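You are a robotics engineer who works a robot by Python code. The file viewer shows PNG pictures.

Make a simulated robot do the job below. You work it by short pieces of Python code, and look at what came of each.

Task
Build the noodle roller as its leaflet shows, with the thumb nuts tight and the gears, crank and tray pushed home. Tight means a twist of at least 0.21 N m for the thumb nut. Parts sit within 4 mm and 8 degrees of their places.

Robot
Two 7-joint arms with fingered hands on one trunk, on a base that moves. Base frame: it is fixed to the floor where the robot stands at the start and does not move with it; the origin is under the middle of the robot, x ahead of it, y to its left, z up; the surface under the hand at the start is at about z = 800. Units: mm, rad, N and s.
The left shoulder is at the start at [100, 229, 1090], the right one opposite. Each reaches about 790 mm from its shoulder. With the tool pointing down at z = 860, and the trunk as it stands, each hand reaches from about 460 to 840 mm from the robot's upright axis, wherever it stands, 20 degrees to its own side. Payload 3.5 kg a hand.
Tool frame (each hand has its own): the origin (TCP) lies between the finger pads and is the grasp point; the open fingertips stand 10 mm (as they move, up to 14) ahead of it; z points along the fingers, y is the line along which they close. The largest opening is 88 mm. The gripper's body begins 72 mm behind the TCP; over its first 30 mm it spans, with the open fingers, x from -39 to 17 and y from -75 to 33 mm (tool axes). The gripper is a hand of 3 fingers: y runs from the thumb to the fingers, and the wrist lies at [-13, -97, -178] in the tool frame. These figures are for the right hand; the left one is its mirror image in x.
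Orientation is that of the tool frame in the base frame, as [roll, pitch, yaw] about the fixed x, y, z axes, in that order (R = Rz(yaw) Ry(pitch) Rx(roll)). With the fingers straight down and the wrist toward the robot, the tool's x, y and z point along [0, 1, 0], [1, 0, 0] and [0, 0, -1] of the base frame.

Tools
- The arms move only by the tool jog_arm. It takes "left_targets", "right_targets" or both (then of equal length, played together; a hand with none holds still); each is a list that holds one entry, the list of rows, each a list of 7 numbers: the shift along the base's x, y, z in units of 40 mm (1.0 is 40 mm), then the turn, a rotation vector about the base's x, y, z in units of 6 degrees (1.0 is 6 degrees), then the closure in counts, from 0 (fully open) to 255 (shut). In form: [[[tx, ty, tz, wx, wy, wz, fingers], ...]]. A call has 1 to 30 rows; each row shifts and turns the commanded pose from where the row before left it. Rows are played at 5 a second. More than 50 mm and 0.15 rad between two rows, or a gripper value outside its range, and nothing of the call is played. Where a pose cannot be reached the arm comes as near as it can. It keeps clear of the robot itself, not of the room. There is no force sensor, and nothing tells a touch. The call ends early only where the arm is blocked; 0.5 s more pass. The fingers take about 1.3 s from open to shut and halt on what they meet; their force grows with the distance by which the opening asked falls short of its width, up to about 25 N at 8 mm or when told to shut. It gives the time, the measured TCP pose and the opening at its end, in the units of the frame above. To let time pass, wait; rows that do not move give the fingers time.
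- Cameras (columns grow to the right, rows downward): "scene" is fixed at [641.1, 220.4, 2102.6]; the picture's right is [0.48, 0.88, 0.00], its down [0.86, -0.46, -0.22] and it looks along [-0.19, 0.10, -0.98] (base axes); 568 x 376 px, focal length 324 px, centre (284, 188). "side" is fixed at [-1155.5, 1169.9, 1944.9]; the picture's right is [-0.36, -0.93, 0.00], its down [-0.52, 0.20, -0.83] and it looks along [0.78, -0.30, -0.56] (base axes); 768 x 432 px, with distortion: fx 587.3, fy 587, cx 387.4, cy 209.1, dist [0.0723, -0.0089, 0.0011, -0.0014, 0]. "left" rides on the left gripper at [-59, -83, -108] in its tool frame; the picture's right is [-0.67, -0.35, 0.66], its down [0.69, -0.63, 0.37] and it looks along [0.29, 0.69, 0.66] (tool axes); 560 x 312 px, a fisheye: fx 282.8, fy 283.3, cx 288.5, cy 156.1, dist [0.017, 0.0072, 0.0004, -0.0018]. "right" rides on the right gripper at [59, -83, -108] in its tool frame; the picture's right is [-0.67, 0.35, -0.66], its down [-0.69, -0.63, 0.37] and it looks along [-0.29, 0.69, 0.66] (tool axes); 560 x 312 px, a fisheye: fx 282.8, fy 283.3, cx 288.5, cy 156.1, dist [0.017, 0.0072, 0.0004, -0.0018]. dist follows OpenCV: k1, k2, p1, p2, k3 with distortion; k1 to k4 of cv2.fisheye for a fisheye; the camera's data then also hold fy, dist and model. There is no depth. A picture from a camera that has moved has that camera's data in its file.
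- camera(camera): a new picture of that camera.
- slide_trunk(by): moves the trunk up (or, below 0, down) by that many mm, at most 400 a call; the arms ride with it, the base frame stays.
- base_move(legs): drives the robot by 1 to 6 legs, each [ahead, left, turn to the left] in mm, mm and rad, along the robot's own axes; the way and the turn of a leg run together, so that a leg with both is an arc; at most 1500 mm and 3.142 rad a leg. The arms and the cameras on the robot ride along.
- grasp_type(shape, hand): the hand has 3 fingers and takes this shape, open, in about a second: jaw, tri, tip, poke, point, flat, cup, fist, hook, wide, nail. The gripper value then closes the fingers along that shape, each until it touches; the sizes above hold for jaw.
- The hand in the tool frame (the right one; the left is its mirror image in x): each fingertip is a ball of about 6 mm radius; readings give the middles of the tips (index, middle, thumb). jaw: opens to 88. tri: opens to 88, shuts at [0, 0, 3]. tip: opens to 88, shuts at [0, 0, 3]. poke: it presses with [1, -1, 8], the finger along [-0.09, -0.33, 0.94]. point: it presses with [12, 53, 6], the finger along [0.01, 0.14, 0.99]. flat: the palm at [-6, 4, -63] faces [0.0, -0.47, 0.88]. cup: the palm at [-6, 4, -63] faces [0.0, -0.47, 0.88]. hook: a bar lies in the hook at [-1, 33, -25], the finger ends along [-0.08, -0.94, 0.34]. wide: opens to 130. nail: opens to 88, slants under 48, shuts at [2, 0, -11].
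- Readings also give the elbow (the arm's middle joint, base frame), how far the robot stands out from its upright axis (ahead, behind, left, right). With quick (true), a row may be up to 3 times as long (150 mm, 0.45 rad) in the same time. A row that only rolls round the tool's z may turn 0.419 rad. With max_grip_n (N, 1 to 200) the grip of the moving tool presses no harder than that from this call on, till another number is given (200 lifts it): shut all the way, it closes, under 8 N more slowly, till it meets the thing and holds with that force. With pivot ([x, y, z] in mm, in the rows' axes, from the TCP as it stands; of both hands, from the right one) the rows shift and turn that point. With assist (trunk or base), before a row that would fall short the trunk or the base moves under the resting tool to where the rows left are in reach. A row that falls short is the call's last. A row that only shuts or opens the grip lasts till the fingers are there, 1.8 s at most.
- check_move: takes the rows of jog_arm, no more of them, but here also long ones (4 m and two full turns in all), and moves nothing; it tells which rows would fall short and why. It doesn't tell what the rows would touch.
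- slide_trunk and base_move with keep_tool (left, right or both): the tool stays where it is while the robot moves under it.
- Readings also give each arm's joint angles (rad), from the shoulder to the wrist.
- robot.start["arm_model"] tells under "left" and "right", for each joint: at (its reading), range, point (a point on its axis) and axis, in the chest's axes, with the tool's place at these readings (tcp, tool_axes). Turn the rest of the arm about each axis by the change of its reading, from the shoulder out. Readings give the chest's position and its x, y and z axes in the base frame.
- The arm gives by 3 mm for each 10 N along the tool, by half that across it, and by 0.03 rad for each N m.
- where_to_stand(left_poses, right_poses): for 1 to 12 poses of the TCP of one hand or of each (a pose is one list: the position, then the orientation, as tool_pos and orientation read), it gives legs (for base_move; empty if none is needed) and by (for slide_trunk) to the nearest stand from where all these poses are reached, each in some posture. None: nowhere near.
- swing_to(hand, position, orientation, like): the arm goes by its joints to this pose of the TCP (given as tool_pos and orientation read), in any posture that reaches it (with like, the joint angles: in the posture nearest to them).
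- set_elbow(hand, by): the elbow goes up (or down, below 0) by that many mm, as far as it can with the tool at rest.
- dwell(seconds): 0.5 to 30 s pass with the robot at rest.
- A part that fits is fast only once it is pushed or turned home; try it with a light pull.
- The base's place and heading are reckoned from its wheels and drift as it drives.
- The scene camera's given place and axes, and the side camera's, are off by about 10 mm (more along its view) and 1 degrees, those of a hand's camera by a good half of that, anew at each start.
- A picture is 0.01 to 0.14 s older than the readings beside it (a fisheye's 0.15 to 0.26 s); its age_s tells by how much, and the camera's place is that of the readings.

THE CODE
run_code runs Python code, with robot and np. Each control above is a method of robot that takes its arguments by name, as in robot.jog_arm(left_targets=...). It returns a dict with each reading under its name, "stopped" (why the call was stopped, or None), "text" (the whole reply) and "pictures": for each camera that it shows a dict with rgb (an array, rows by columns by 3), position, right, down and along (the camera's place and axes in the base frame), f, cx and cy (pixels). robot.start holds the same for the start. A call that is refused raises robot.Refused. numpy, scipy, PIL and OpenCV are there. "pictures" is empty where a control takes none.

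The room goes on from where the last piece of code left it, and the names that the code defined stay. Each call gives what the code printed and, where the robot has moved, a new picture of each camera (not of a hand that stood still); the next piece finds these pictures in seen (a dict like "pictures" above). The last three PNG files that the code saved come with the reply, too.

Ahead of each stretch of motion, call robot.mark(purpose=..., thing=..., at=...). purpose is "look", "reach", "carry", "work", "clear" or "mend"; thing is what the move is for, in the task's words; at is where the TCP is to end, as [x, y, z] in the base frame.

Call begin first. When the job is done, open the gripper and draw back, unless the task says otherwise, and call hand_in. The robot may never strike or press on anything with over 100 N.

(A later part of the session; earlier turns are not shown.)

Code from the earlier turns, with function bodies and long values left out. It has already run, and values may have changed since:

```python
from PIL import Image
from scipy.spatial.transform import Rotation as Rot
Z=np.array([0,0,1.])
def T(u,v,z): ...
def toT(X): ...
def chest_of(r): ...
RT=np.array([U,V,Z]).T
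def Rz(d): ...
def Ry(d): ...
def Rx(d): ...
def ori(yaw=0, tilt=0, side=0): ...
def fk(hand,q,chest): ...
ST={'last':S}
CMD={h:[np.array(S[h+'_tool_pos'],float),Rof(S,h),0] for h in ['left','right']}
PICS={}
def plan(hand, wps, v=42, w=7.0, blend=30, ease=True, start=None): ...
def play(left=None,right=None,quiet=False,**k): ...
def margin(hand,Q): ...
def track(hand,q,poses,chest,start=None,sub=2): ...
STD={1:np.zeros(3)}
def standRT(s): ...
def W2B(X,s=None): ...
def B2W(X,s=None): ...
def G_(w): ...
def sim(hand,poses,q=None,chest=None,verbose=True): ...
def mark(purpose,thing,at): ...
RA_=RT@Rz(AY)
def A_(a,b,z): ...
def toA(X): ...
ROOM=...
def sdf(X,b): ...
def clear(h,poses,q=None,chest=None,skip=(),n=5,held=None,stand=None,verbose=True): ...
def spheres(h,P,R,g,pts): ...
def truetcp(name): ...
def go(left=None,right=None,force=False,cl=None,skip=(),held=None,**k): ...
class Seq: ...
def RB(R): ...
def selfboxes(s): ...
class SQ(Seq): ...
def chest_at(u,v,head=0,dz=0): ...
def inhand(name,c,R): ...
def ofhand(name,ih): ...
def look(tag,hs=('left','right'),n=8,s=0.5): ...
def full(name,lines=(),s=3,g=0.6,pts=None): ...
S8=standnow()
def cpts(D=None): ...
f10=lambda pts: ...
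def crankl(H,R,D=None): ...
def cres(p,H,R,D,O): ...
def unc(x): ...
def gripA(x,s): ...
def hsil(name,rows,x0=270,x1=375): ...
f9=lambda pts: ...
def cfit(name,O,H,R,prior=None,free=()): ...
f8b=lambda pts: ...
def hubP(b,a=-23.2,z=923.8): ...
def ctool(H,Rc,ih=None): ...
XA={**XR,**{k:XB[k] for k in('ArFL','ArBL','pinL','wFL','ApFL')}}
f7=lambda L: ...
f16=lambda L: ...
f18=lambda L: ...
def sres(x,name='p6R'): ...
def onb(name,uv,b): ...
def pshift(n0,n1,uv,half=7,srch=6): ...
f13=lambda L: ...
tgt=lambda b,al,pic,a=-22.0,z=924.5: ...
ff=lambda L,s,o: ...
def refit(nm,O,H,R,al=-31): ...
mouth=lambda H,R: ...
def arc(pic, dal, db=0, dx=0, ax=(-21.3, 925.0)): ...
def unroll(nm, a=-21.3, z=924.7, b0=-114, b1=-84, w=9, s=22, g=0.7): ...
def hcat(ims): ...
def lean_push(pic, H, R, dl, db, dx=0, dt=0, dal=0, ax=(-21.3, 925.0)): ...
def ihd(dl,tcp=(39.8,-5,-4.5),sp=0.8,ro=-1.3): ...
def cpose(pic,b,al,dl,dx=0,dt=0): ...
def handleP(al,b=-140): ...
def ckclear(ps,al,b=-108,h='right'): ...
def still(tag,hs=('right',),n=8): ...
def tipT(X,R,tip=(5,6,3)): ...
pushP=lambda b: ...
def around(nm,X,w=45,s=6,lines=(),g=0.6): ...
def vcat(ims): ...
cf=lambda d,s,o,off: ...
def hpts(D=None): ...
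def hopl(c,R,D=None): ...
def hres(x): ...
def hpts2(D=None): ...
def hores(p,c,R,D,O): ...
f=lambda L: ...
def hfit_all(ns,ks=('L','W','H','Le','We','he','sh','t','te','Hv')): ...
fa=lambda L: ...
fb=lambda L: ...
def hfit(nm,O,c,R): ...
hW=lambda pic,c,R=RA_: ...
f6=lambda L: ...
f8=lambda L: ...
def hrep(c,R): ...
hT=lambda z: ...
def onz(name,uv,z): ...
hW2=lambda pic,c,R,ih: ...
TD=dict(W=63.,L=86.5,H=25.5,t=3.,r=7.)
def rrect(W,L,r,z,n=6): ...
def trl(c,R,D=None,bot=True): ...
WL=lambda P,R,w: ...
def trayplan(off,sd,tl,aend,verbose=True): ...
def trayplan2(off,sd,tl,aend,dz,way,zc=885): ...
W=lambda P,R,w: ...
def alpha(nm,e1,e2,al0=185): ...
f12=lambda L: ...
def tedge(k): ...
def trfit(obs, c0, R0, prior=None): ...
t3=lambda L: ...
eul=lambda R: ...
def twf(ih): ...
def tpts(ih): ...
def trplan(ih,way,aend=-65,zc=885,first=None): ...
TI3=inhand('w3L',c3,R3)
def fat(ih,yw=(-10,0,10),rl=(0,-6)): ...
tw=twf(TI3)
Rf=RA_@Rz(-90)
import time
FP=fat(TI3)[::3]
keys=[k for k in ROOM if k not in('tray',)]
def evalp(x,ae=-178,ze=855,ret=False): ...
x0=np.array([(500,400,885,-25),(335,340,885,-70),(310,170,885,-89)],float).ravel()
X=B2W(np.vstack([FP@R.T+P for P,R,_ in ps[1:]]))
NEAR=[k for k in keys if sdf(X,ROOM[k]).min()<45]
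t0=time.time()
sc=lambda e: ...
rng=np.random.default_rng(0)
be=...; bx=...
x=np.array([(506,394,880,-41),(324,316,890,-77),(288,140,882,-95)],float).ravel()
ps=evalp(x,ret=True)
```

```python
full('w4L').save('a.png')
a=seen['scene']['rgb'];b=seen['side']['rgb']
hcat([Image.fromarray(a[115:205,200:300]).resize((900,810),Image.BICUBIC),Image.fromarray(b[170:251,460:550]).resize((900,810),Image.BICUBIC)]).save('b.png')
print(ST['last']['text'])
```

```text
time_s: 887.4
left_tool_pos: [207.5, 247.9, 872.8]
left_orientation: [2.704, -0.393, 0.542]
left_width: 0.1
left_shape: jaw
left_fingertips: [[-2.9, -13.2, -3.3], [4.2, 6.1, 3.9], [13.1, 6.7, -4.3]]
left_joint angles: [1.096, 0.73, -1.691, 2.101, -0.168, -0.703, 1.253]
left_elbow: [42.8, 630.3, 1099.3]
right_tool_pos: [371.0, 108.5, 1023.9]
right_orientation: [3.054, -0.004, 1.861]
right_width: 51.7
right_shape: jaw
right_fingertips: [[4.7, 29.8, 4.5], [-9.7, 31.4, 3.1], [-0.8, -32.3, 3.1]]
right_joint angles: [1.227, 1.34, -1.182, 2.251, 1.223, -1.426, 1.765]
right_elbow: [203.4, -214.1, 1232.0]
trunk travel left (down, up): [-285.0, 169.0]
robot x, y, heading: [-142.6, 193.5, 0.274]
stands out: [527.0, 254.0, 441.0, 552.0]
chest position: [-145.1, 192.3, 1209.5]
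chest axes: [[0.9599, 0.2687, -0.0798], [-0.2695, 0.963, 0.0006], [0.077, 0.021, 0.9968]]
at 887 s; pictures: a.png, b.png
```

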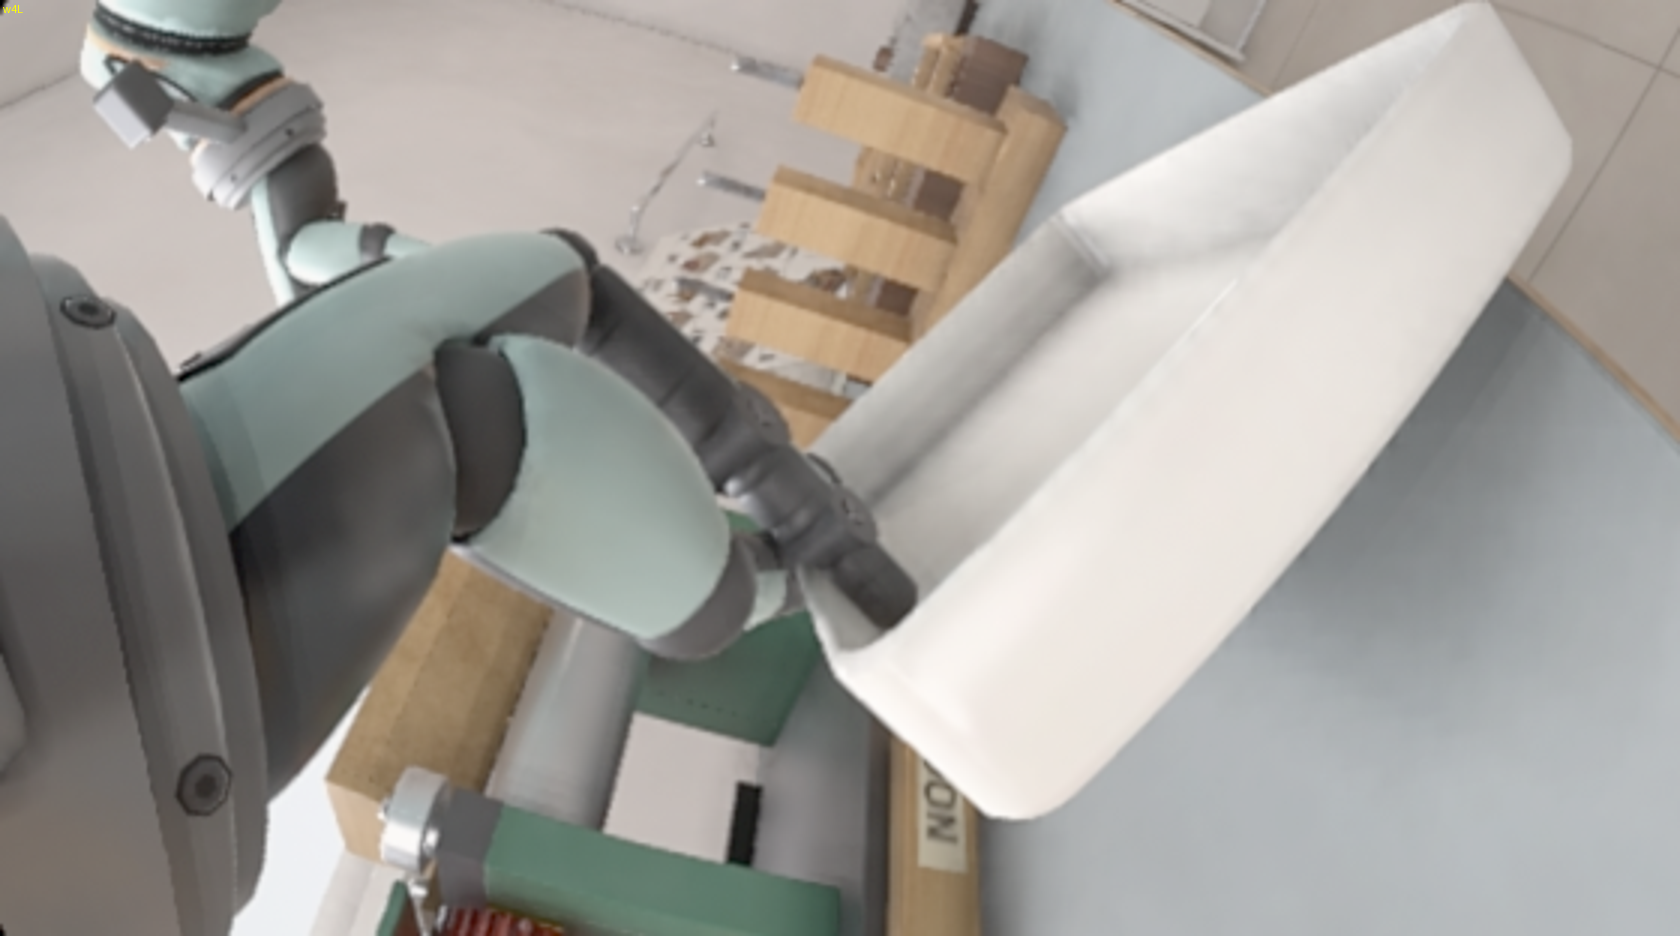

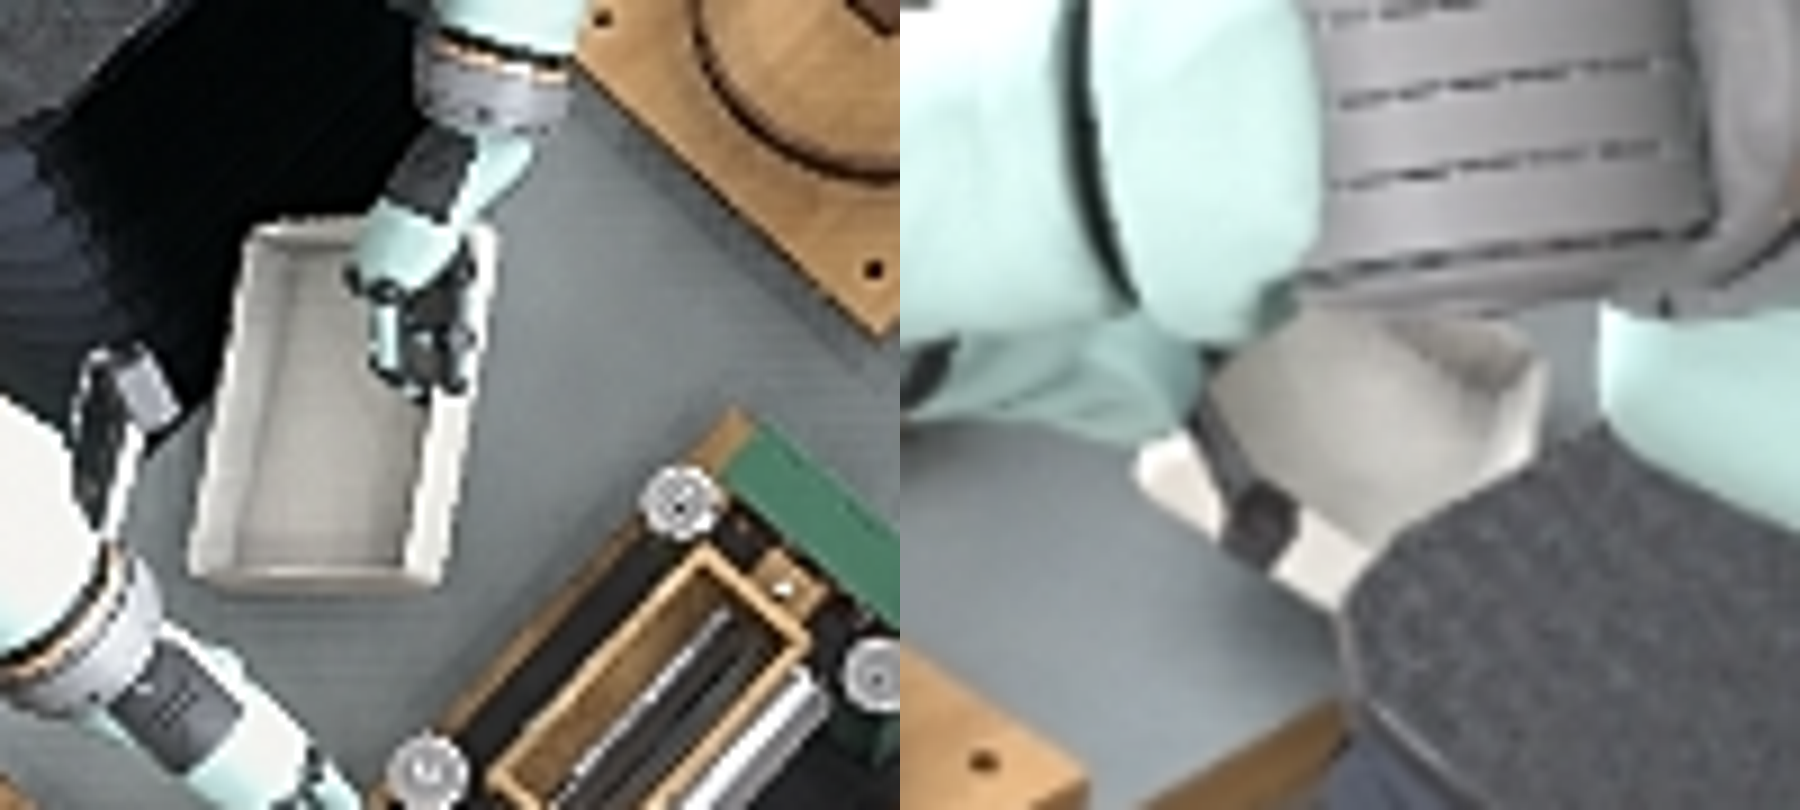

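```python
_te=tedge
def tedge(k):
    W,L,H=TD['W'],TD['L'],TD['H']
    if k=='nrv': return np.array([[-W+1,-L+3,0],[-W+1,-L+3,H]],float)
    if k=='frv': return np.array([[W-2,-L+2,0],[W-2,-L+2,H]],float)
    return _te(k)
ob={'w4L':{'rt':t3([(960,570),(1100,425),(1230,287),(1400,80)]),'rb':t3([(1090,775),(1250,607),(1400,425),(1540,225)]),'ft':t3([(1440,20),(1260,100),(1090,195)]),'lt':t3([(1035,235),(930,330),(820,440)]),'nt':t3([(820,640),(803,590)]),'nrv':t3([(860,702),(960,790)]),'frv':t3([(1505,35),(1555,120)])}}
Pt,Rt=truetcp('w4L');c0,R0=ofhand('w4L',TI3)
Rn=RT@Rz(-145)@Ry(30);c0=Pt-Rn@[-63,-14,16]
c4,R4=trfit(ob,c0,Rn)
print(toT(c4).round(1),toA(c4).round(1),eul(RT.T@R4))
print('corners',[toT(np.array([x,y,0])@R4.T+c4).round(1) for x in(-63,63) for y in (-86.5,86.5)])
print('tcp in tray',(R4.T@(Pt-c4)).round(1))
tips=np.array(ST['last']['left_fingertips']);print('tips in tray',((tips@Rt.T+Pt-c4)@R4).round(1))
TI4=inhand('w4L',c4,R4);print('normal in tool',TI4[1][:,0].round(2),'long',TI4[1][:,1].round(2),'up',TI4[1][:,2].round(2))
vcat([full('w4L',trl(c4,R4),s=2),full('w4R',trl(c4,R4),s=2)]).save('a.png')
print(ROOM['table'],ROOM['mill'],ROOM['wood']);print([k for k in ROOM])
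```

```text
rms 1.64
[275.2 154.  832.3] [-217.8   30.1  832.3] [-144.9   28.7   -0.2]
corners [array([270.5, 256.4, 862.9]), array([370.2, 115.1, 862.3]), array([180.1, 192.9, 802.3]), array([279.8,  51.6, 801.7])]
tcp in tray [-54.9 -13.7  15.4]
tips in tray [[-56.  -26.8  10.8]
 [-56.6  -5.5  15.4]
 [-66.8  -6.4  21.8]]
normal in tool [-0.94  0.23  0.25] long [0.33 0.79 0.52] up [-0.08  0.57 -0.81]
(array([449.59512718, 257.75273349, 780.        ]), array([303.5, 950. ,  20. ]), array([[ 0.94260185, -0.33391879,  0.        ],
       [ 0.33391879,  0.94260185,  0.        ],
       [ 0.        ,  0.        ,  1.        ]])) (array([145.08452605, 543.73746364, 816.5       ]), array([113.15829476, 120.46242569,  16.5       ]), array([[ 0.95987208, -0.28043823,  0.        ],
       [ 0.28043823,  0.95987208,  0.        ],
       [ 0.        ,  0.        ,  1.        ]])) (array([426.65069687, 278.07126151, 812.3       ]), array([ 95. , 150. ,  12.5]), array([[ 0.94311221, -0.33247459,  0.        ],
       [ 0.33247459,  0.94311221,  0.        ],
       [ 0.        ,  0.        ,  1.        ]]))
['leaflet', 'wall', 'sill', 'table', 'mill', 'rack', 'posts', 'rackpin', 'tray', 'sieve', 'millbase', 'leaf2', 'wood', 'frameL', 'rod-54-74', 'rod-5474', 'rod54-74', 'rod5474', 'frameR', 'postpins', 'bowl', 'leaf2foot', 'redcap', 'ring', 'cradle', 'cradleR', 'cradleL', 'rollF', 'rollF2', 'rollR', 'rollR2', 'capL', 'pinL', 'capR', 'pinR', 'nutBR', 'nutFR', 'gusR', 'gusL', 'leaffoot', 'gstand', 'nutBL', 'nutFL', 'door', 'gearR', 'tips', 'guardf', 'guards', 'guard', 'guardl', 'crankarm', 'crankh', 'crankhub', 'shaftRR', 'hopper', 'hopears', 'plate', 'stop']
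at 887 s; pictures: a.png
```

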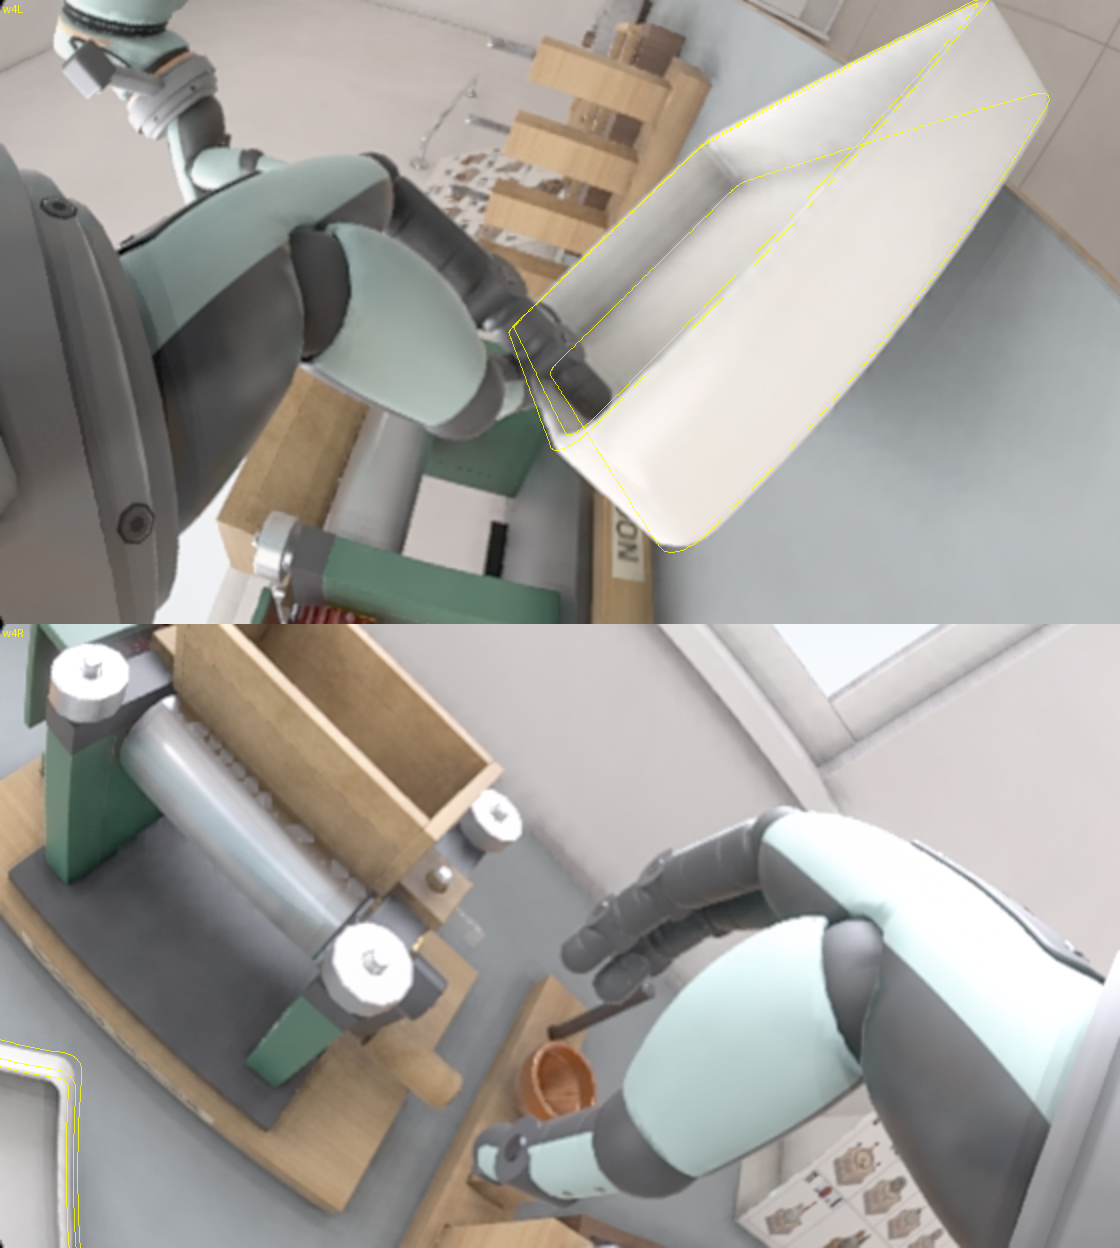

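```python
Pt,Rt=truetcp('w4L')
# tray laid flat by turning about its far bottom edge
ax=R4[:,1];e0=c4+R4@[63,0,0];ang=np.radians(-28.7)
Rr=Rot.from_rotvec(ax*ang).as_matrix();cF=Rr@(c4-e0)+e0;RF_=Rr@R4;print(toT(cF).round(1),eul(RT.T@RF_));PF=Rr@(Pt-e0)+e0;print('tcp',toT(PF).round(1))
def chs(du,dv,dh,dz):
    c_=chest_at(S8[0]+du,S8[1]+dv,S8[2]+dh,dz);return (W2B(c_[0]),RB(c_[1]))
def pathS(cF,yaw,tl0=14,tl1=27):
    Rf0=RT@Rz(yaw);Pg=cF+Rf0@[0,-85,17];Rg=ori(yaw+90,tl0,0)
    return [WL(Pg+Z*35,Rg,30),WL(Pg,Rg,26)],[WL(Pg+Z*45,ori(yaw+90,tl1,0),0),WL(A_(-270,0,860),ori(0.7,tl1,0),0),WL(A_(-240,0,850),ori(0.7,tl1,0),0),WL(A_(-93,0,849),ori(0.7,tl1,0),0)]
qn=np.array(ST['last']['left_joint angles'])
for du,dv,dh,dz in [(0,0,0,140),(0,0,0,250),(-100,0,0,140),(-150,0,0,140),(-200,0,0,140),(-200,0,0,60),(-150,-100,0,140),(-200,-100,0,140),(-150,0,-15,140)]:
    ch=chs(du,dv,dh,dz);P_,R_=fk('left',qn,ch)[:2]
    a,b=pathS(cF*[1,1,0]+Z*800,-140)
    ps=plan('left',a+b,v=30,start=(P_,R_,100));print(du,dv,dh,dz,end=' ');sim('left',ps,q=qn,chest=ch)
```

```text
[281.4 158.6 802. ] [-144.8    0.    -0.2]
tcp [318.4 201.4 817.5]
0 0 0 140 left NOT OK rows 23 min margin 0.24 j4 row 8 err 0.0 camgap 102 max dq 0.16 elbow zmin 918 end elb [135. 406. 956.] q [ 0.56 -0.08 -1.06  1.43 -0.21 -1.62  1.81]
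0 0 0 250 left ok rows 24 min margin 0.16 j2 row 23 err 0.0 camgap 102 max dq 0.18 elbow zmin 1024 end elb [ 103.  367. 1074.] q [ 0.5  -0.24 -1.02  0.84 -0.58 -1.21  1.99]
-100 0 0 140 left NOT OK rows 23 min margin 0.34 j2 row 22 err 0.0 camgap 102 max dq 0.19 elbow zmin 940 end elb [ 106.  389. 1011.] q [ 0.88 -0.06 -1.06  1.07 -0.05 -1.4   1.88]
-150 0 0 140 left NOT OK rows 23 min margin 0.29 j2 row 22 err 0.0 camgap 102 max dq 0.20 elbow zmin 957 end elb [  78.  363. 1047.] q [ 1.04 -0.11 -1.09  0.76 -0.02 -1.19  1.89]
-200 0 0 140 left NOT OK rows 23 min margin 0.11 j2 row 21 err 12.7 camgap 102 max dq 0.48 elbow zmin 978 end elb [  27.  308. 1093.] q [ 1.24 -0.26 -1.17  0.25 -0.01 -0.85  1.91]
-200 0 0 60 left NOT OK rows 23 min margin 0.40 j4 row 1 err 0.0 camgap 102 max dq 0.23 elbow zmin 924 end elb [ 101.  387. 1012.] q [ 1.35  0.06 -1.2   0.98  0.38 -1.39  1.91]
-150 -100 0 140 left NOT OK rows 23 min margin 0.41 j4 row 0 err 0.0 camgap 102 max dq 0.22 elbow zmin 951 end elb [  77.  371. 1017.] q [ 0.87  0.22 -1.05  1.22  0.03 -1.26  1.8 ]
-200 -100 0 140 left ok rows 24 min margin 0.42 j4 row 0 err 0.0 camgap 102 max dq 0.22 elbow zmin 967 end elb [  49.  341. 1045.] q [ 1.    0.15 -1.07  0.92  0.03 -1.05  1.79]
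-150 0 -15 140 left NOT OK rows 25 min margin 0.38 j4 row 3 err 0.1 camgap 102 max dq 0.20 elbow zmin 945 end elb [ 126.  398. 1014.] q [ 0.85  0.23 -0.99  1.21  0.07 -1.49  1.96]
at 887 s; pictures: none, as the robot has not moved
```

```python
for b in selfboxes((*S8[:3],140)): print(toT(b[0]).round(0),b[1])
print([ (k) for k in vars(Seq) if not k.startswith('__')])
```

```text
[-85. 238. 468.] [195.  148.  467.5]
[ -52.  237. 1170.] [100 150 150]
['_note', 'jog', 'move', 'worst']
at 887 s; pictures: none, as the robot has not moved
```

```python
P,R,G=CMD['left'];Rw=standRT(ST['stand'])[0]@R
Rn=Rot.from_rotvec(R4[:,1]*np.radians(-10)).as_matrix()@Rw
up=Rn.T@Z;print('up in tool',up.round(2))
tips=np.array(ST['last']['left_fingertips']);print('tips dz',(tips@up).round(1),'open thumb',np.array([0,-17,3])@up)
tgt=T(294,191,816.5)
ps=plan('left',[WL(tgt,Rn,0)],v=14,w=4)
mark('mend','tray',W2B(tgt))
go(left=ps,skip=('tray',),cl=2)
look('w5',('left','right'))
Pt,Rt=truetcp('w5L');Rn_=RT@Rz(-145);c5=Pt-Rn_@[-56,-13.7,0];c5[2]=800
vcat([full('w5L',trl(c5,Rn_),s=2),full('w5R',trl(c5,Rn_),s=2)]).save('a.png');print(ST['last']['left_fingertips'])
```

```text
up in tool [ 0.22  0.47 -0.86]
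tips dz [-4.   0.4  9.7] open thumb -10.481694751961268
left ok rows 5 min margin 0.45 j4 row 0 err 0.1 camgap 102 max dq 0.08 elbow zmin 1047 end elb [ 216.  612. 1047.] q [ 0.87  0.7  -1.59  1.9  -0.44 -0.4   1.34]
  clear: [('table', (5, 'thumb', 4)), ('ring', (30, 'wrist', 4)), ('mill', (41, 'wrist', 4)), ('wood', (86, 'fing', 2))]
t 888.8 stopped None base [-142.6, 193.5, 0.274] chest [-145.2, 192.5, 1209.4]
left T [268.8 173.1 818.9] err [-0.4  1.8  2.4] rot err [-0.08  0.33 -0.04] w 0.1 elb [ 210.  596. 1052.] q [ 0.89  0.71 -1.6   1.92 -0.44 -0.41  1.36]
left settled [293.5 191.3 819.5] err [-0.5  0.3  3. ] [-0.13  0.11 -0.01]
[[-2.9, -13.2, -3.3], [3.5, 6.6, 3.6], [14.4, 6.2, -4.3]]
at 889 s; pictures: scene, left, side, a.png
```

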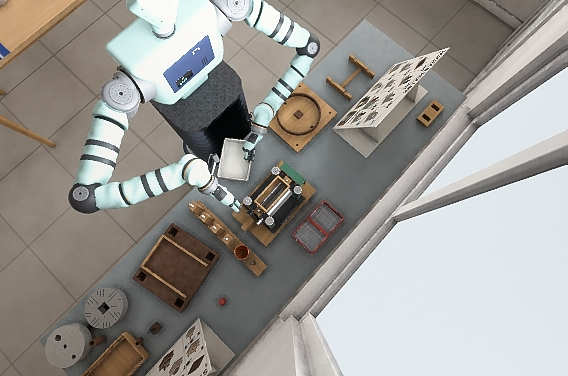

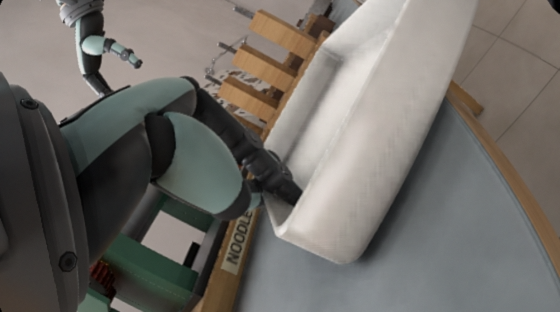

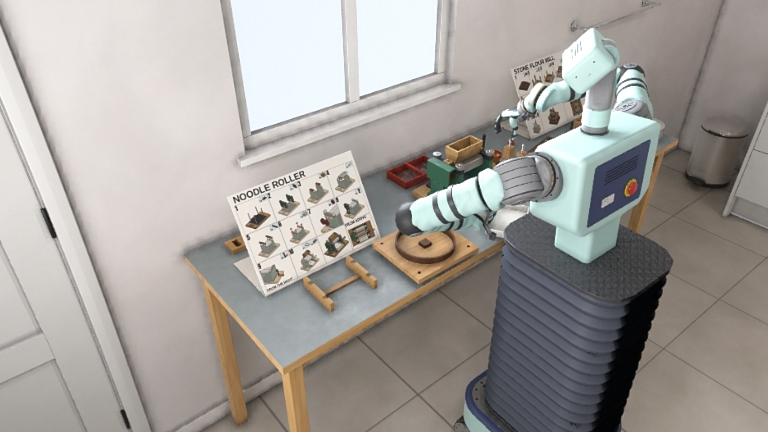

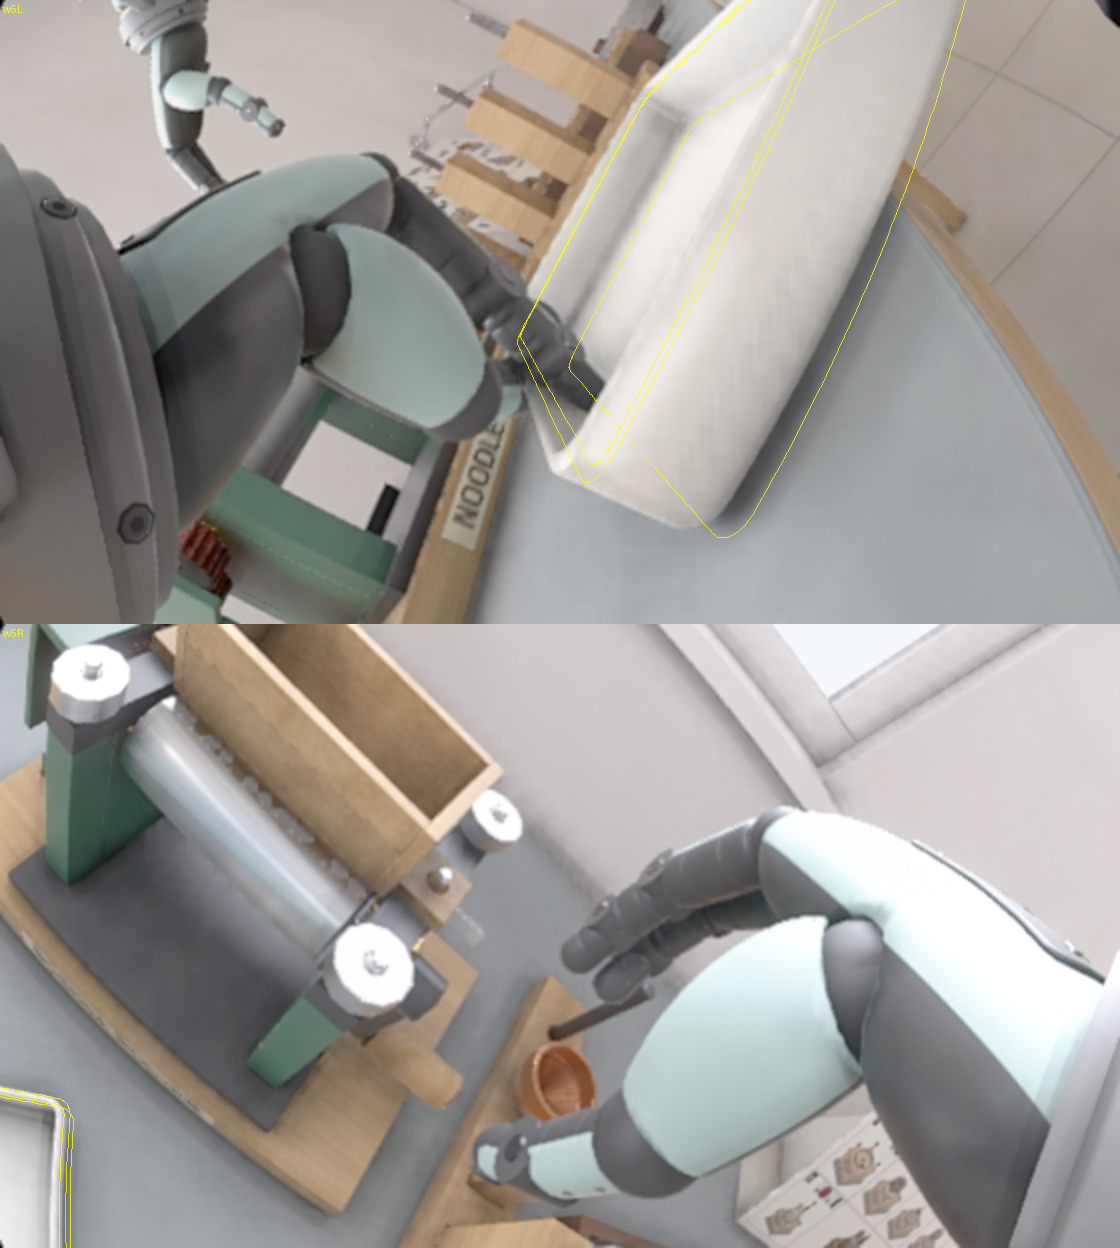

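```python
P,R,G=CMD['left']
play(left=[(P+Z*0.3*(i+1),R,G_(w)) for i,w in enumerate((6,11,16,21,25))])
look('w6',('left','right'))
print(ST['last']['left_fingertips'])
vcat([full('w6L',trl(c5,Rn_),s=2),full('w6R',trl(c5,Rn_),s=2)]).save('a.png')
```

```text
t 891.4 stopped None base [-142.7, 193.5, 0.274] chest [-146.4, 192.1, 1210.3]
left T [268.6 172.3 819.8] err [-0.6  1.   1.8] rot err [ 0.26 -0.12  0.01] w 27.7 elb [ 208.  594. 1056.] q [ 0.9   0.71 -1.61  1.92 -0.43 -0.42  1.36]
left settled [293.4 192.6 820.5] err [-0.6  1.6  2.5] [ 0.29 -0.13 -0.1 ]
[[-5.1, 17.7, 3.1], [9.1, 19.1, 3.6], [2.3, -21.9, 3.6]]
at 892 s; pictures: scene, left, side, a.png
```

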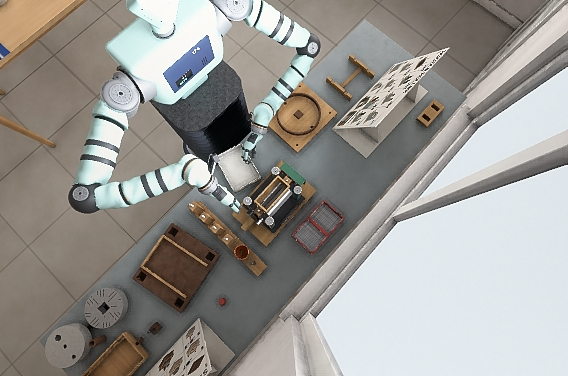

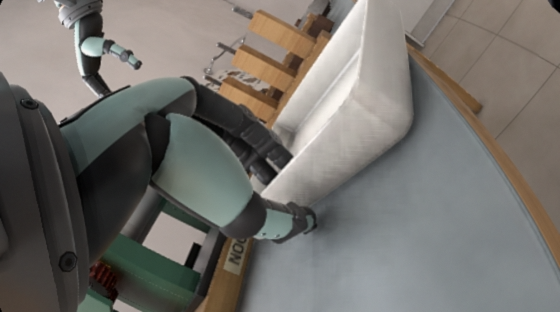

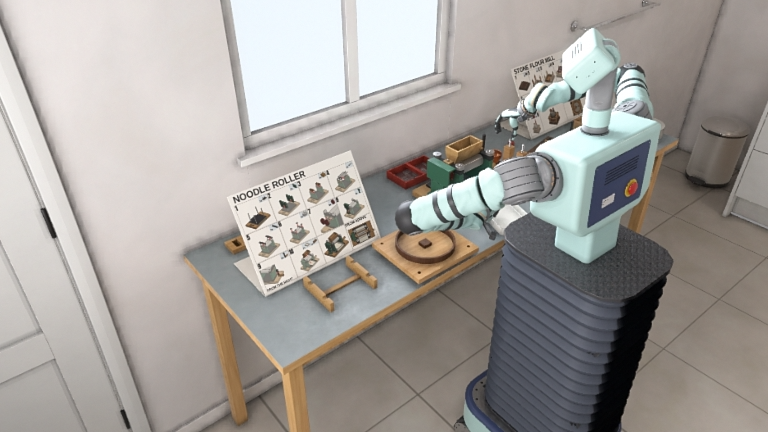

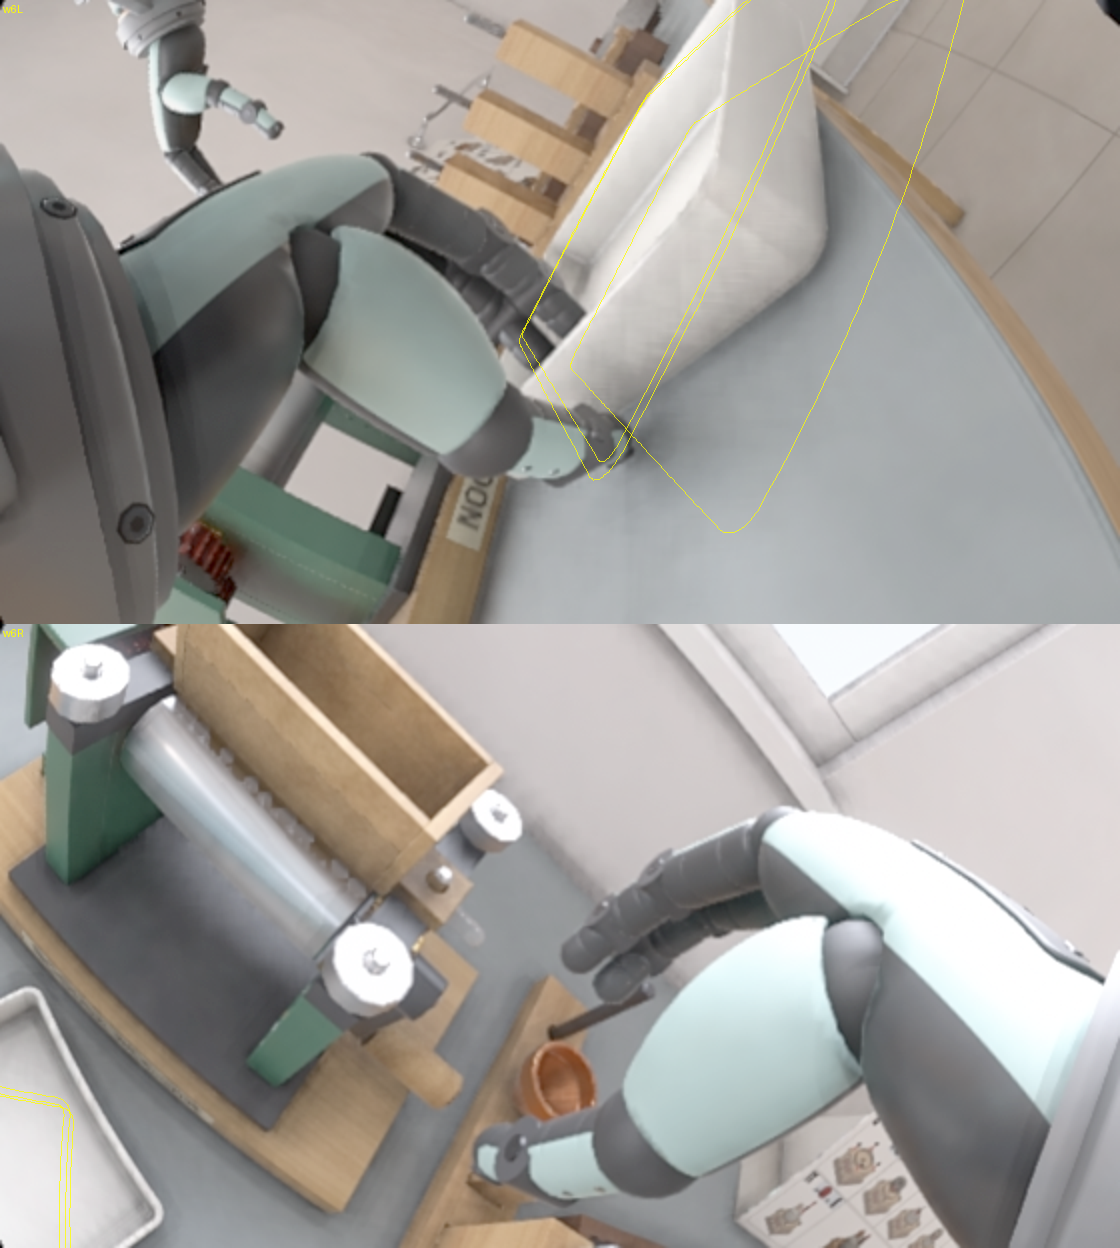

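```python
t2=lambda L,y0=0:[(np.array([a[0],a[1]-y0],float)+.5)/2-.5 for a in L]
flatp=lambda z:(lambda c,R:[(c[2]-z)*2,R[2,0]*300,R[2,1]*300])
obL={'w6L':{'nb':t2([(660,385),(720,337),(790,288)]),'nt':t2([(540,368),(600,305),(690,200)]),'rb':t2([(826,200),(820,130),(810,60)]),'ft':t2([(720,10),(640,105),(560,235)])}}
obR={'w6R':{'lt':t2([(50,1010),(90,1100),(150,1200)],624),'ft':t2([(145,1238)],624),'nt':t2([(10,994)],624)}}
Rn_=RT@Rz(-110);c0=T(288,130,800)
for ob in (obL,obR,{**obL,**obR}):
    c6,R6=trfit(ob,c0,Rn_,prior=flatp(800));print(toT(c6).round(1),toA(c6).round(1),eul(RT.T@R6))
print('corners',[toT(np.array([x,y,0])@R6.T+c6).round(1) for x in(-63,63) for y in (-86.5,86.5)])
vcat([full('w6L',trl(c6,R6),s=2),full('w6R',trl(c6,R6),s=2)]).save('a.png')
```

```text
rms 1.62
[284.6 128.1 801.3] [-208.7    4.1  801.3] [-108.     0.3   -0.1]
rms 0.63
[281.7 134.4 800.1] [-211.5   10.4  800.1] [-110.    0.    0.]
rms 2.05
[282.8 131.2 802.4] [-210.5    7.2  802.4] [-108.6    0.4   -0.4]
corners [array([220.9, 218.5, 803.4]), array([384.9, 163.2, 802.3]), array([180.7,  99.1, 802.5]), array([344.6,  43.8, 801.4])]
at 892 s; pictures: a.png
```

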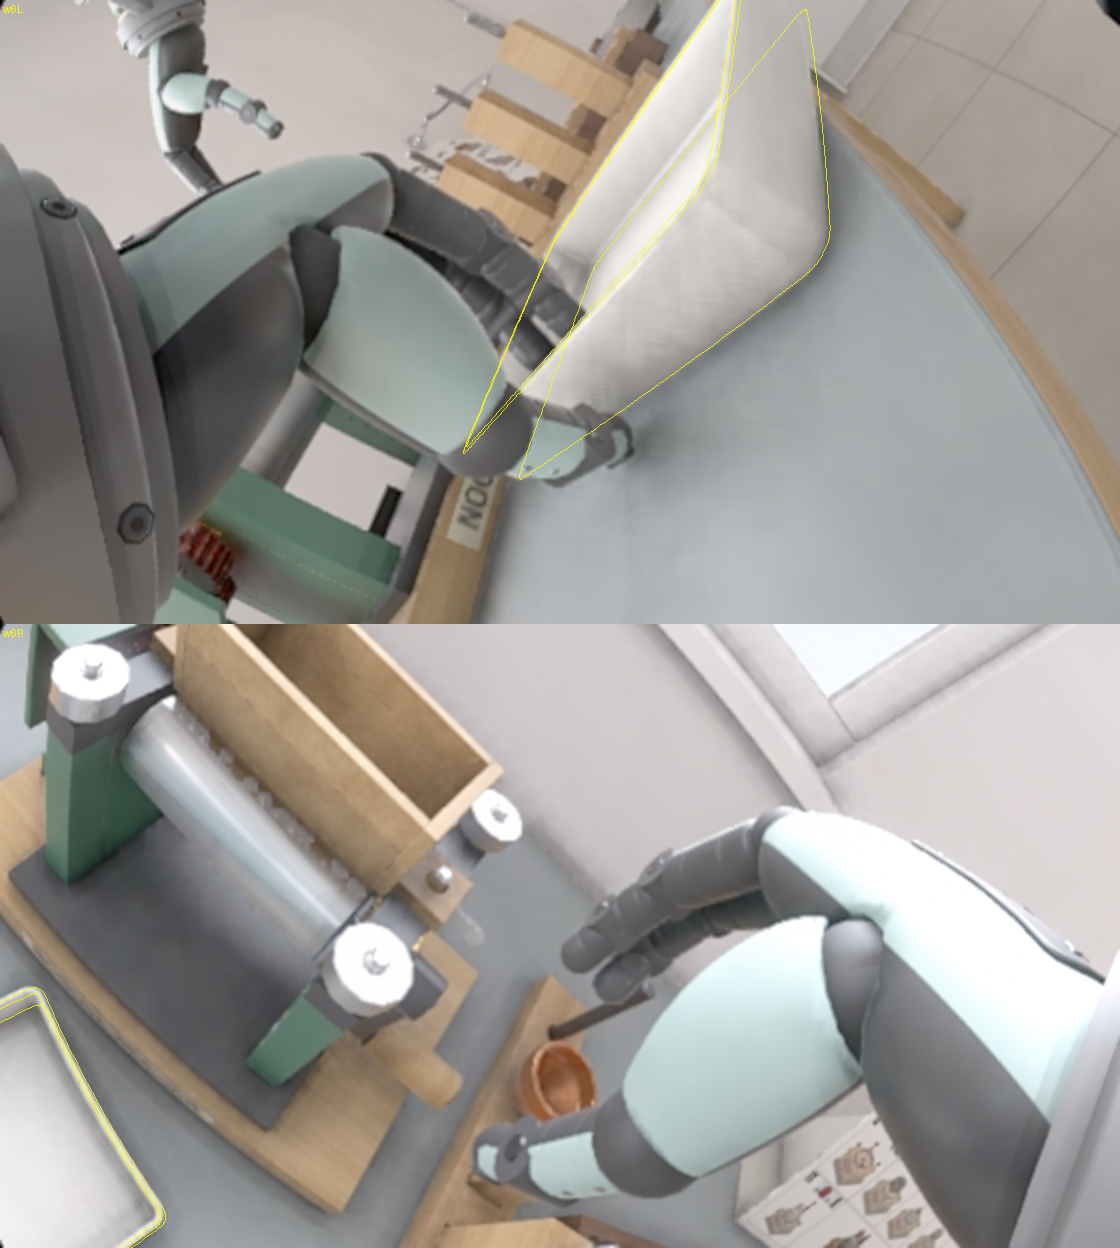

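```python
def selfh(h,ps,q,ch,s):
    tr=track(h,q,ps,ch);best=(1e9,)
    for i,((P,R,g),(qq,pts,e)) in enumerate(zip(ps,tr)):
        nm,X,r_=spheres(h,P,R,g,pts);X=B2W(X);k=[j for j,n in enumerate(nm) if n!='upper'];X=X[k];r_=r_[k]
        for b in selfboxes(s):
            d=sdf(X,b)-r_;j=d.argmin()
            if d[j]<best[0]: best=(round(float(d[j])),nm[k[j]],i)
    return best
def pathS(c,R,tl0=22,tl1=27):
    yaw=eul(RT.T@R)[0];Pg=c*[1,1,0]+Z*800+RT@Rz(yaw)@[0,-85,16];Rg=ori(yaw+90,tl0,0)
    return [WL(Pg+Z*35,Rg,30),WL(Pg,Rg,26)],[WL(A_(-285,8,858),ori(-5,tl1,0),0),WL(A_(-250,0,852),ori(0.7,tl1,0),0),WL(A_(-93,0,849),ori(0.7,tl1,0),0)]
qn=np.array(ST['last']['left_joint angles']);P,R,G=CMD['left'];up_=plan('left',[(P+Z*50,R,G)],v=25);_,q1=sim('left',up_)
for du,dv,dh,dz in [(-130,0,0,140),(-150,0,0,140),(-170,0,0,140),(-150,-60,0,140),(-170,-80,0,140),(-150,-120,0,140),(-170,-120,0,140),(-150,0,-15,140),(-170,0,-20,140)]:
    ch=chs(du,dv,dh,dz);P_,R_=fk('left',q1,ch)[:2];s=(S8[0]+du,S8[1]+dv,S8[2]+dh,dz)
    a,b=pathS(c6,R6)
    ps=plan('left',a+b,v=30,start=(P_,R_,100));print(du,dv,dh,dz,toT(B2W(P_)).round(0),selfh('left',ps,q1,ch,s),end=' ');sim('left',ps,q=q1,chest=ch)
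```

```text
left ok rows 3 min margin 0.46 j4 row 2 err 0.0 camgap 102 max dq 0.09 elbow zmin 1060 end elb [ 240.  617. 1090.] q [ 1.03  0.76 -1.64  2.05 -0.28 -0.51  1.36]
-130 0 0 140 [166. 187. 877.] (0, 'fore', 12) left NOT OK rows 20 min margin 0.32 j2 row 19 err 0.0 camgap 102 max dq 0.14 elbow zmin 949 end elb [  91.  376. 1032.] q [ 0.97 -0.08 -1.08  0.9  -0.03 -1.29  1.89]
-150 0 0 140 [146. 187. 877.] (17, 'fore', 13) left NOT OK rows 20 min margin 0.29 j2 row 19 err 0.0 camgap 102 max dq 0.17 elbow zmin 957 end elb [  78.  363. 1048.] q [ 1.04 -0.11 -1.1   0.76 -0.01 -1.19  1.9 ]
-170 0 0 140 [126. 187. 877.] (31, 'fore', 13) left ok rows 20 min margin 0.24 j2 row 19 err 0.0 camgap 102 max dq 0.21 elbow zmin 965 end elb [  61.  342. 1066.] q [ 1.12 -0.17 -1.12  0.57 -0.01 -1.07  1.9 ]
-150 -60 0 140 [146. 127. 877.] (18, 'fore', 12) left NOT OK rows 20 min margin 0.44 j4 row 3 err 0.0 camgap 102 max dq 0.15 elbow zmin 953 end elb [  83.  373. 1027.] q [ 0.94  0.11 -1.09  1.08  0.03 -1.27  1.86]
-170 -80 0 140 [126. 107. 877.] (42, 'fore', 12) left ok rows 20 min margin 0.45 j4 row 2 err 0.0 camgap 102 max dq 0.16 elbow zmin 963 end elb [  73.  363. 1037.] q [ 0.98  0.15 -1.12  1.04  0.06 -1.19  1.85]
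-150 -120 0 140 [146.  67. 877.] (35, 'fore', 12) left ok rows 20 min margin 0.39 j4 row 5 err 0.0 camgap 102 max dq 0.17 elbow zmin 962 end elb [  81.  373. 1023.] q [ 0.88  0.29 -1.1   1.28  0.07 -1.27  1.84]
-170 -120 0 140 [126.  67. 877.] (52, 'fore', 12) left ok rows 20 min margin 0.42 j4 row 4 err 0.0 camgap 102 max dq 0.18 elbow zmin 970 end elb [  71.  363. 1034.] q [ 0.93  0.28 -1.12  1.18  0.08 -1.2   1.84]
-150 0 -15 140 [121.  99. 877.] (4, 'fore', 14) left NOT OK rows 22 min margin 0.40 j4 row 4 err 0.0 camgap 102 max dq 0.14 elbow zmin 941 end elb [ 121.  397. 1008.] q [ 0.82  0.21 -0.94  1.2   0.03 -1.47  1.92]
-170 0 -20 140 [ 88.  71. 877.] (27, 'fore', 14) left NOT OK rows 22 min margin 0.39 j4 row 5 err 0.0 camgap 102 max dq 0.14 elbow zmin 944 end elb [ 124.  398. 1011.] q [ 0.8   0.31 -0.91  1.24  0.07 -1.48  1.94]
at 892 s; pictures: none, as the robot has not moved
```

```python
p=seen['scene']
def onzs(p,uv,z):
    d=np.array(p['along'])+np.array(p['right'])*(uv[0]-p['cx'])/p['f']+np.array(p['down'])*(uv[1]-p['cy'])/p['f'];return np.array(p['position'])+d*(z-p['position'][2])/d[2]
print([toT(onzs(p,uv,z)).round(0) for uv,z in [((0,66),720),((75,0),720),((53,145),0),((3,92),0)]])
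print(STD)
# right arm staying put while base goes back
s9=(S8[0]-165.8,S8[1]-42,S8[2],140)
qr=ST['last']['right_joint angles']
SQ('right',qr,(*S8[:3],140)).move(s9,True);
```

```text
[array([-935., -252.,  720.]), array([-963.,  228.,  720.]), array([-1010.,  -503.,     0.]), array([-1588.,  -495.,     0.])]
{1: array([0., 0., 0.]), 0: array([ 0.9351392 , -1.48052233, -0.00833048]), 2: array([ 0.09260158, -0.14234266, -0.000558  ]), 3: array([ 0.09260158, -0.14234266, -0.000558  ]), 4: array([4.19569307, 8.2319868 , 0.01588103]), 5: array([1.34823086, 4.50409285, 0.00537865]), 6: array([-14.69713918,   3.08011462,  -0.00252917]), 7: array([12.05263332, 19.01676995,  0.02266125]), 8: array([15.32596465, 33.89762189,  0.03364456])}
right move n 14 marg (0.31, 4) err 0.0 cg 100 self 113 [('hopper', (65, 'fing', 0)), ('rod-54-74', (71, 'fing', 0)), ('nutFR', (72, 'fing', 0))] q [ 1.37  0.89 -1.19  1.49  1.27 -1.28  1.37] elb [  92. -204. 1212.] tcp [ 416.    4. 1034.]
at 892 s; pictures: none, as the robot has not moved
```

```python
P,R,G=CMD['left']
mark('mend','tray',P+Z*50)
go(left=plan('left',[(P+Z*50,R,G_(28))],v=25),skip=('tray',),cl=4)
r=robot.base_move(legs=[[-165,-45,0]],keep_tool='right');ST['last']=r;print(r['text'])
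```

```text
left ok rows 3 min margin 0.46 j4 row 2 err 0.0 camgap 102 max dq 0.09 elbow zmin 1060 end elb [ 240.  617. 1090.] q [ 1.03  0.76 -1.64  2.05 -0.28 -0.51  1.36]
  clear: [('table', (14, 'thumb', 0)), ('ring', (44, 'wrist', 0)), ('mill', (54, 'wrist', 0)), ('wood', (87, 'fing', 0))]
t 893.0 stopped None base [-142.6, 193.5, 0.274] chest [-146.4, 192.1, 1208.9]
left T [270.  172.3 869. ] err [0.8 1.1 1. ] rot err [ 0.3  -0.29 -0.04] w 27.8 elb [ 229.  600. 1090.] q [ 1.03  0.78 -1.63  2.07 -0.25 -0.52  1.34]
time_s: 897.2
left_tool_pos: [53.2, 162.2, 868.9]
left_orientation: [2.648, -0.228, 0.557]
left_width: 27.8
left_shape: jaw
left_fingertips: [[-4.7, 20.5, 2.9], [8.8, 20.3, 3.0], [-0.1, -21.2, 3.1]]
left_joint angles: [1.03, 0.773, -1.634, 2.072, -0.25, -0.52, 1.337]
left_elbow: [-122.9, 554.2, 1090.0]
right_tool_pos: [370.5, 107.5, 1022.9]
right_orientation: [3.055, -0.006, 1.857]
right_width: 51.7
right_shape: jaw
right_fingertips: [[4.7, 29.8, 4.5], [-9.7, 31.4, 3.1], [-0.8, -32.3, 3.1]]
right_joint angles: [1.36, 0.892, -1.171, 1.489, 1.269, -1.29, 1.365]
right_elbow: [113.8, -185.5, 1200.8]
trunk travel left (down, up): [-285.0, 169.0]
robot x, y, heading: [-286.3, 107.0, 0.27]
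stands out: [692.0, 258.0, 456.0, 455.0]
chest position: [-293.3, 104.3, 1209.5]
chest axes: [[0.9604, 0.2665, -0.0808], [-0.2674, 0.9636, 0.0001], [0.0779, 0.0215, 0.9967]]
at 897 s; pictures: scene, left, side
```

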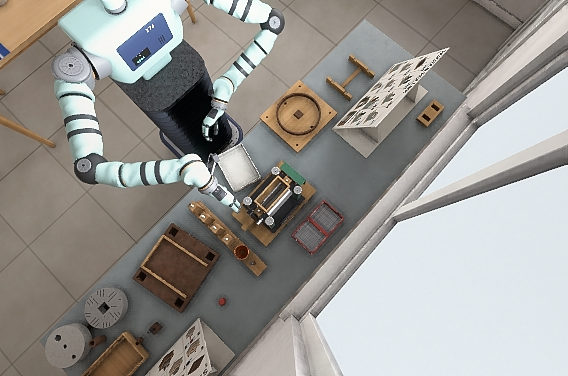

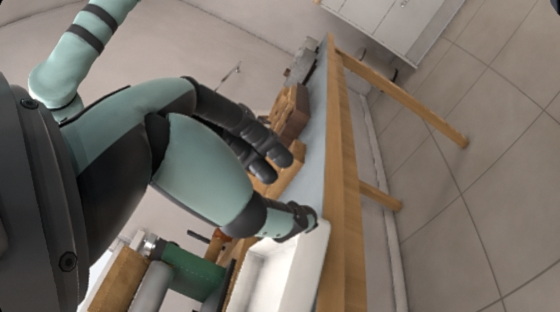

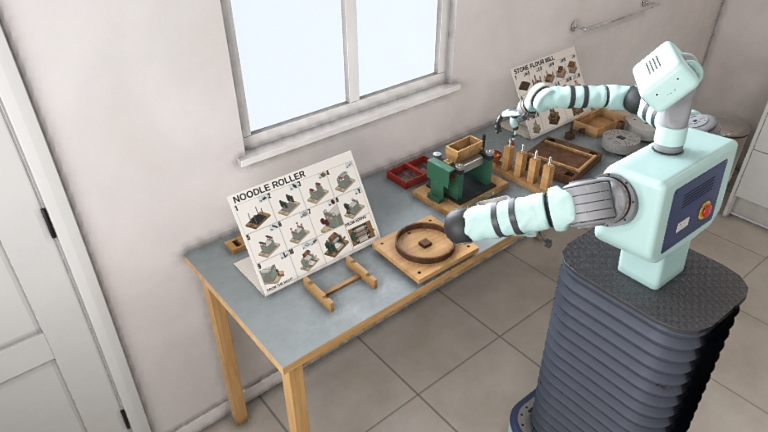

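```python
print({k:toA(v).round(1) for k,v in XA.items()})
print(PICS['v1R'].keys())
```

```text
{'ArFR': array([-54.2, -74.5, 966.5]), 'ArBR': array([ 54.2, -74.5, 966.5]), 'pinR': array([  0.3, -74.5, 962.5]), 'wBR': array([  94.7, -149.9,  824.8]), 'wFR': array([ -95.2, -149.9,  824.2]), 'pBR': array([ 83.8, -94.5, 831.2]), 'pFR': array([-84.6, -94.4, 831.6]), 'fbF': array([-65. , -84.6, 832.3]), 'fbB': array([ 65. , -84.6, 832.3]), 'ftF': array([-65.3, -84.5, 932. ]), 'ftB': array([ 65.3, -84.5, 932. ]), 'ArFL': array([-54.2,  74.8, 966.8]), 'ArBL': array([ 54.3,  74.5, 966.2]), 'pinL': array([  0.5,  75.1, 962.6]), 'wFL': array([-95.2, 149.9, 824. ]), 'ApFL': array([-84.6,  94.3, 831.6]), 'fbLi': array([-65. ,  64.6, 832.3])}
dict_keys(['position', 'right', 'down', 'along', 'f', 'cx', 'cy', 'fy', 'dist', 'model', 'age_s', 'rgb', 'cam', 'stand', 'r', 'cmd'])
at 897 s; pictures: none, as the robot has not moved
```

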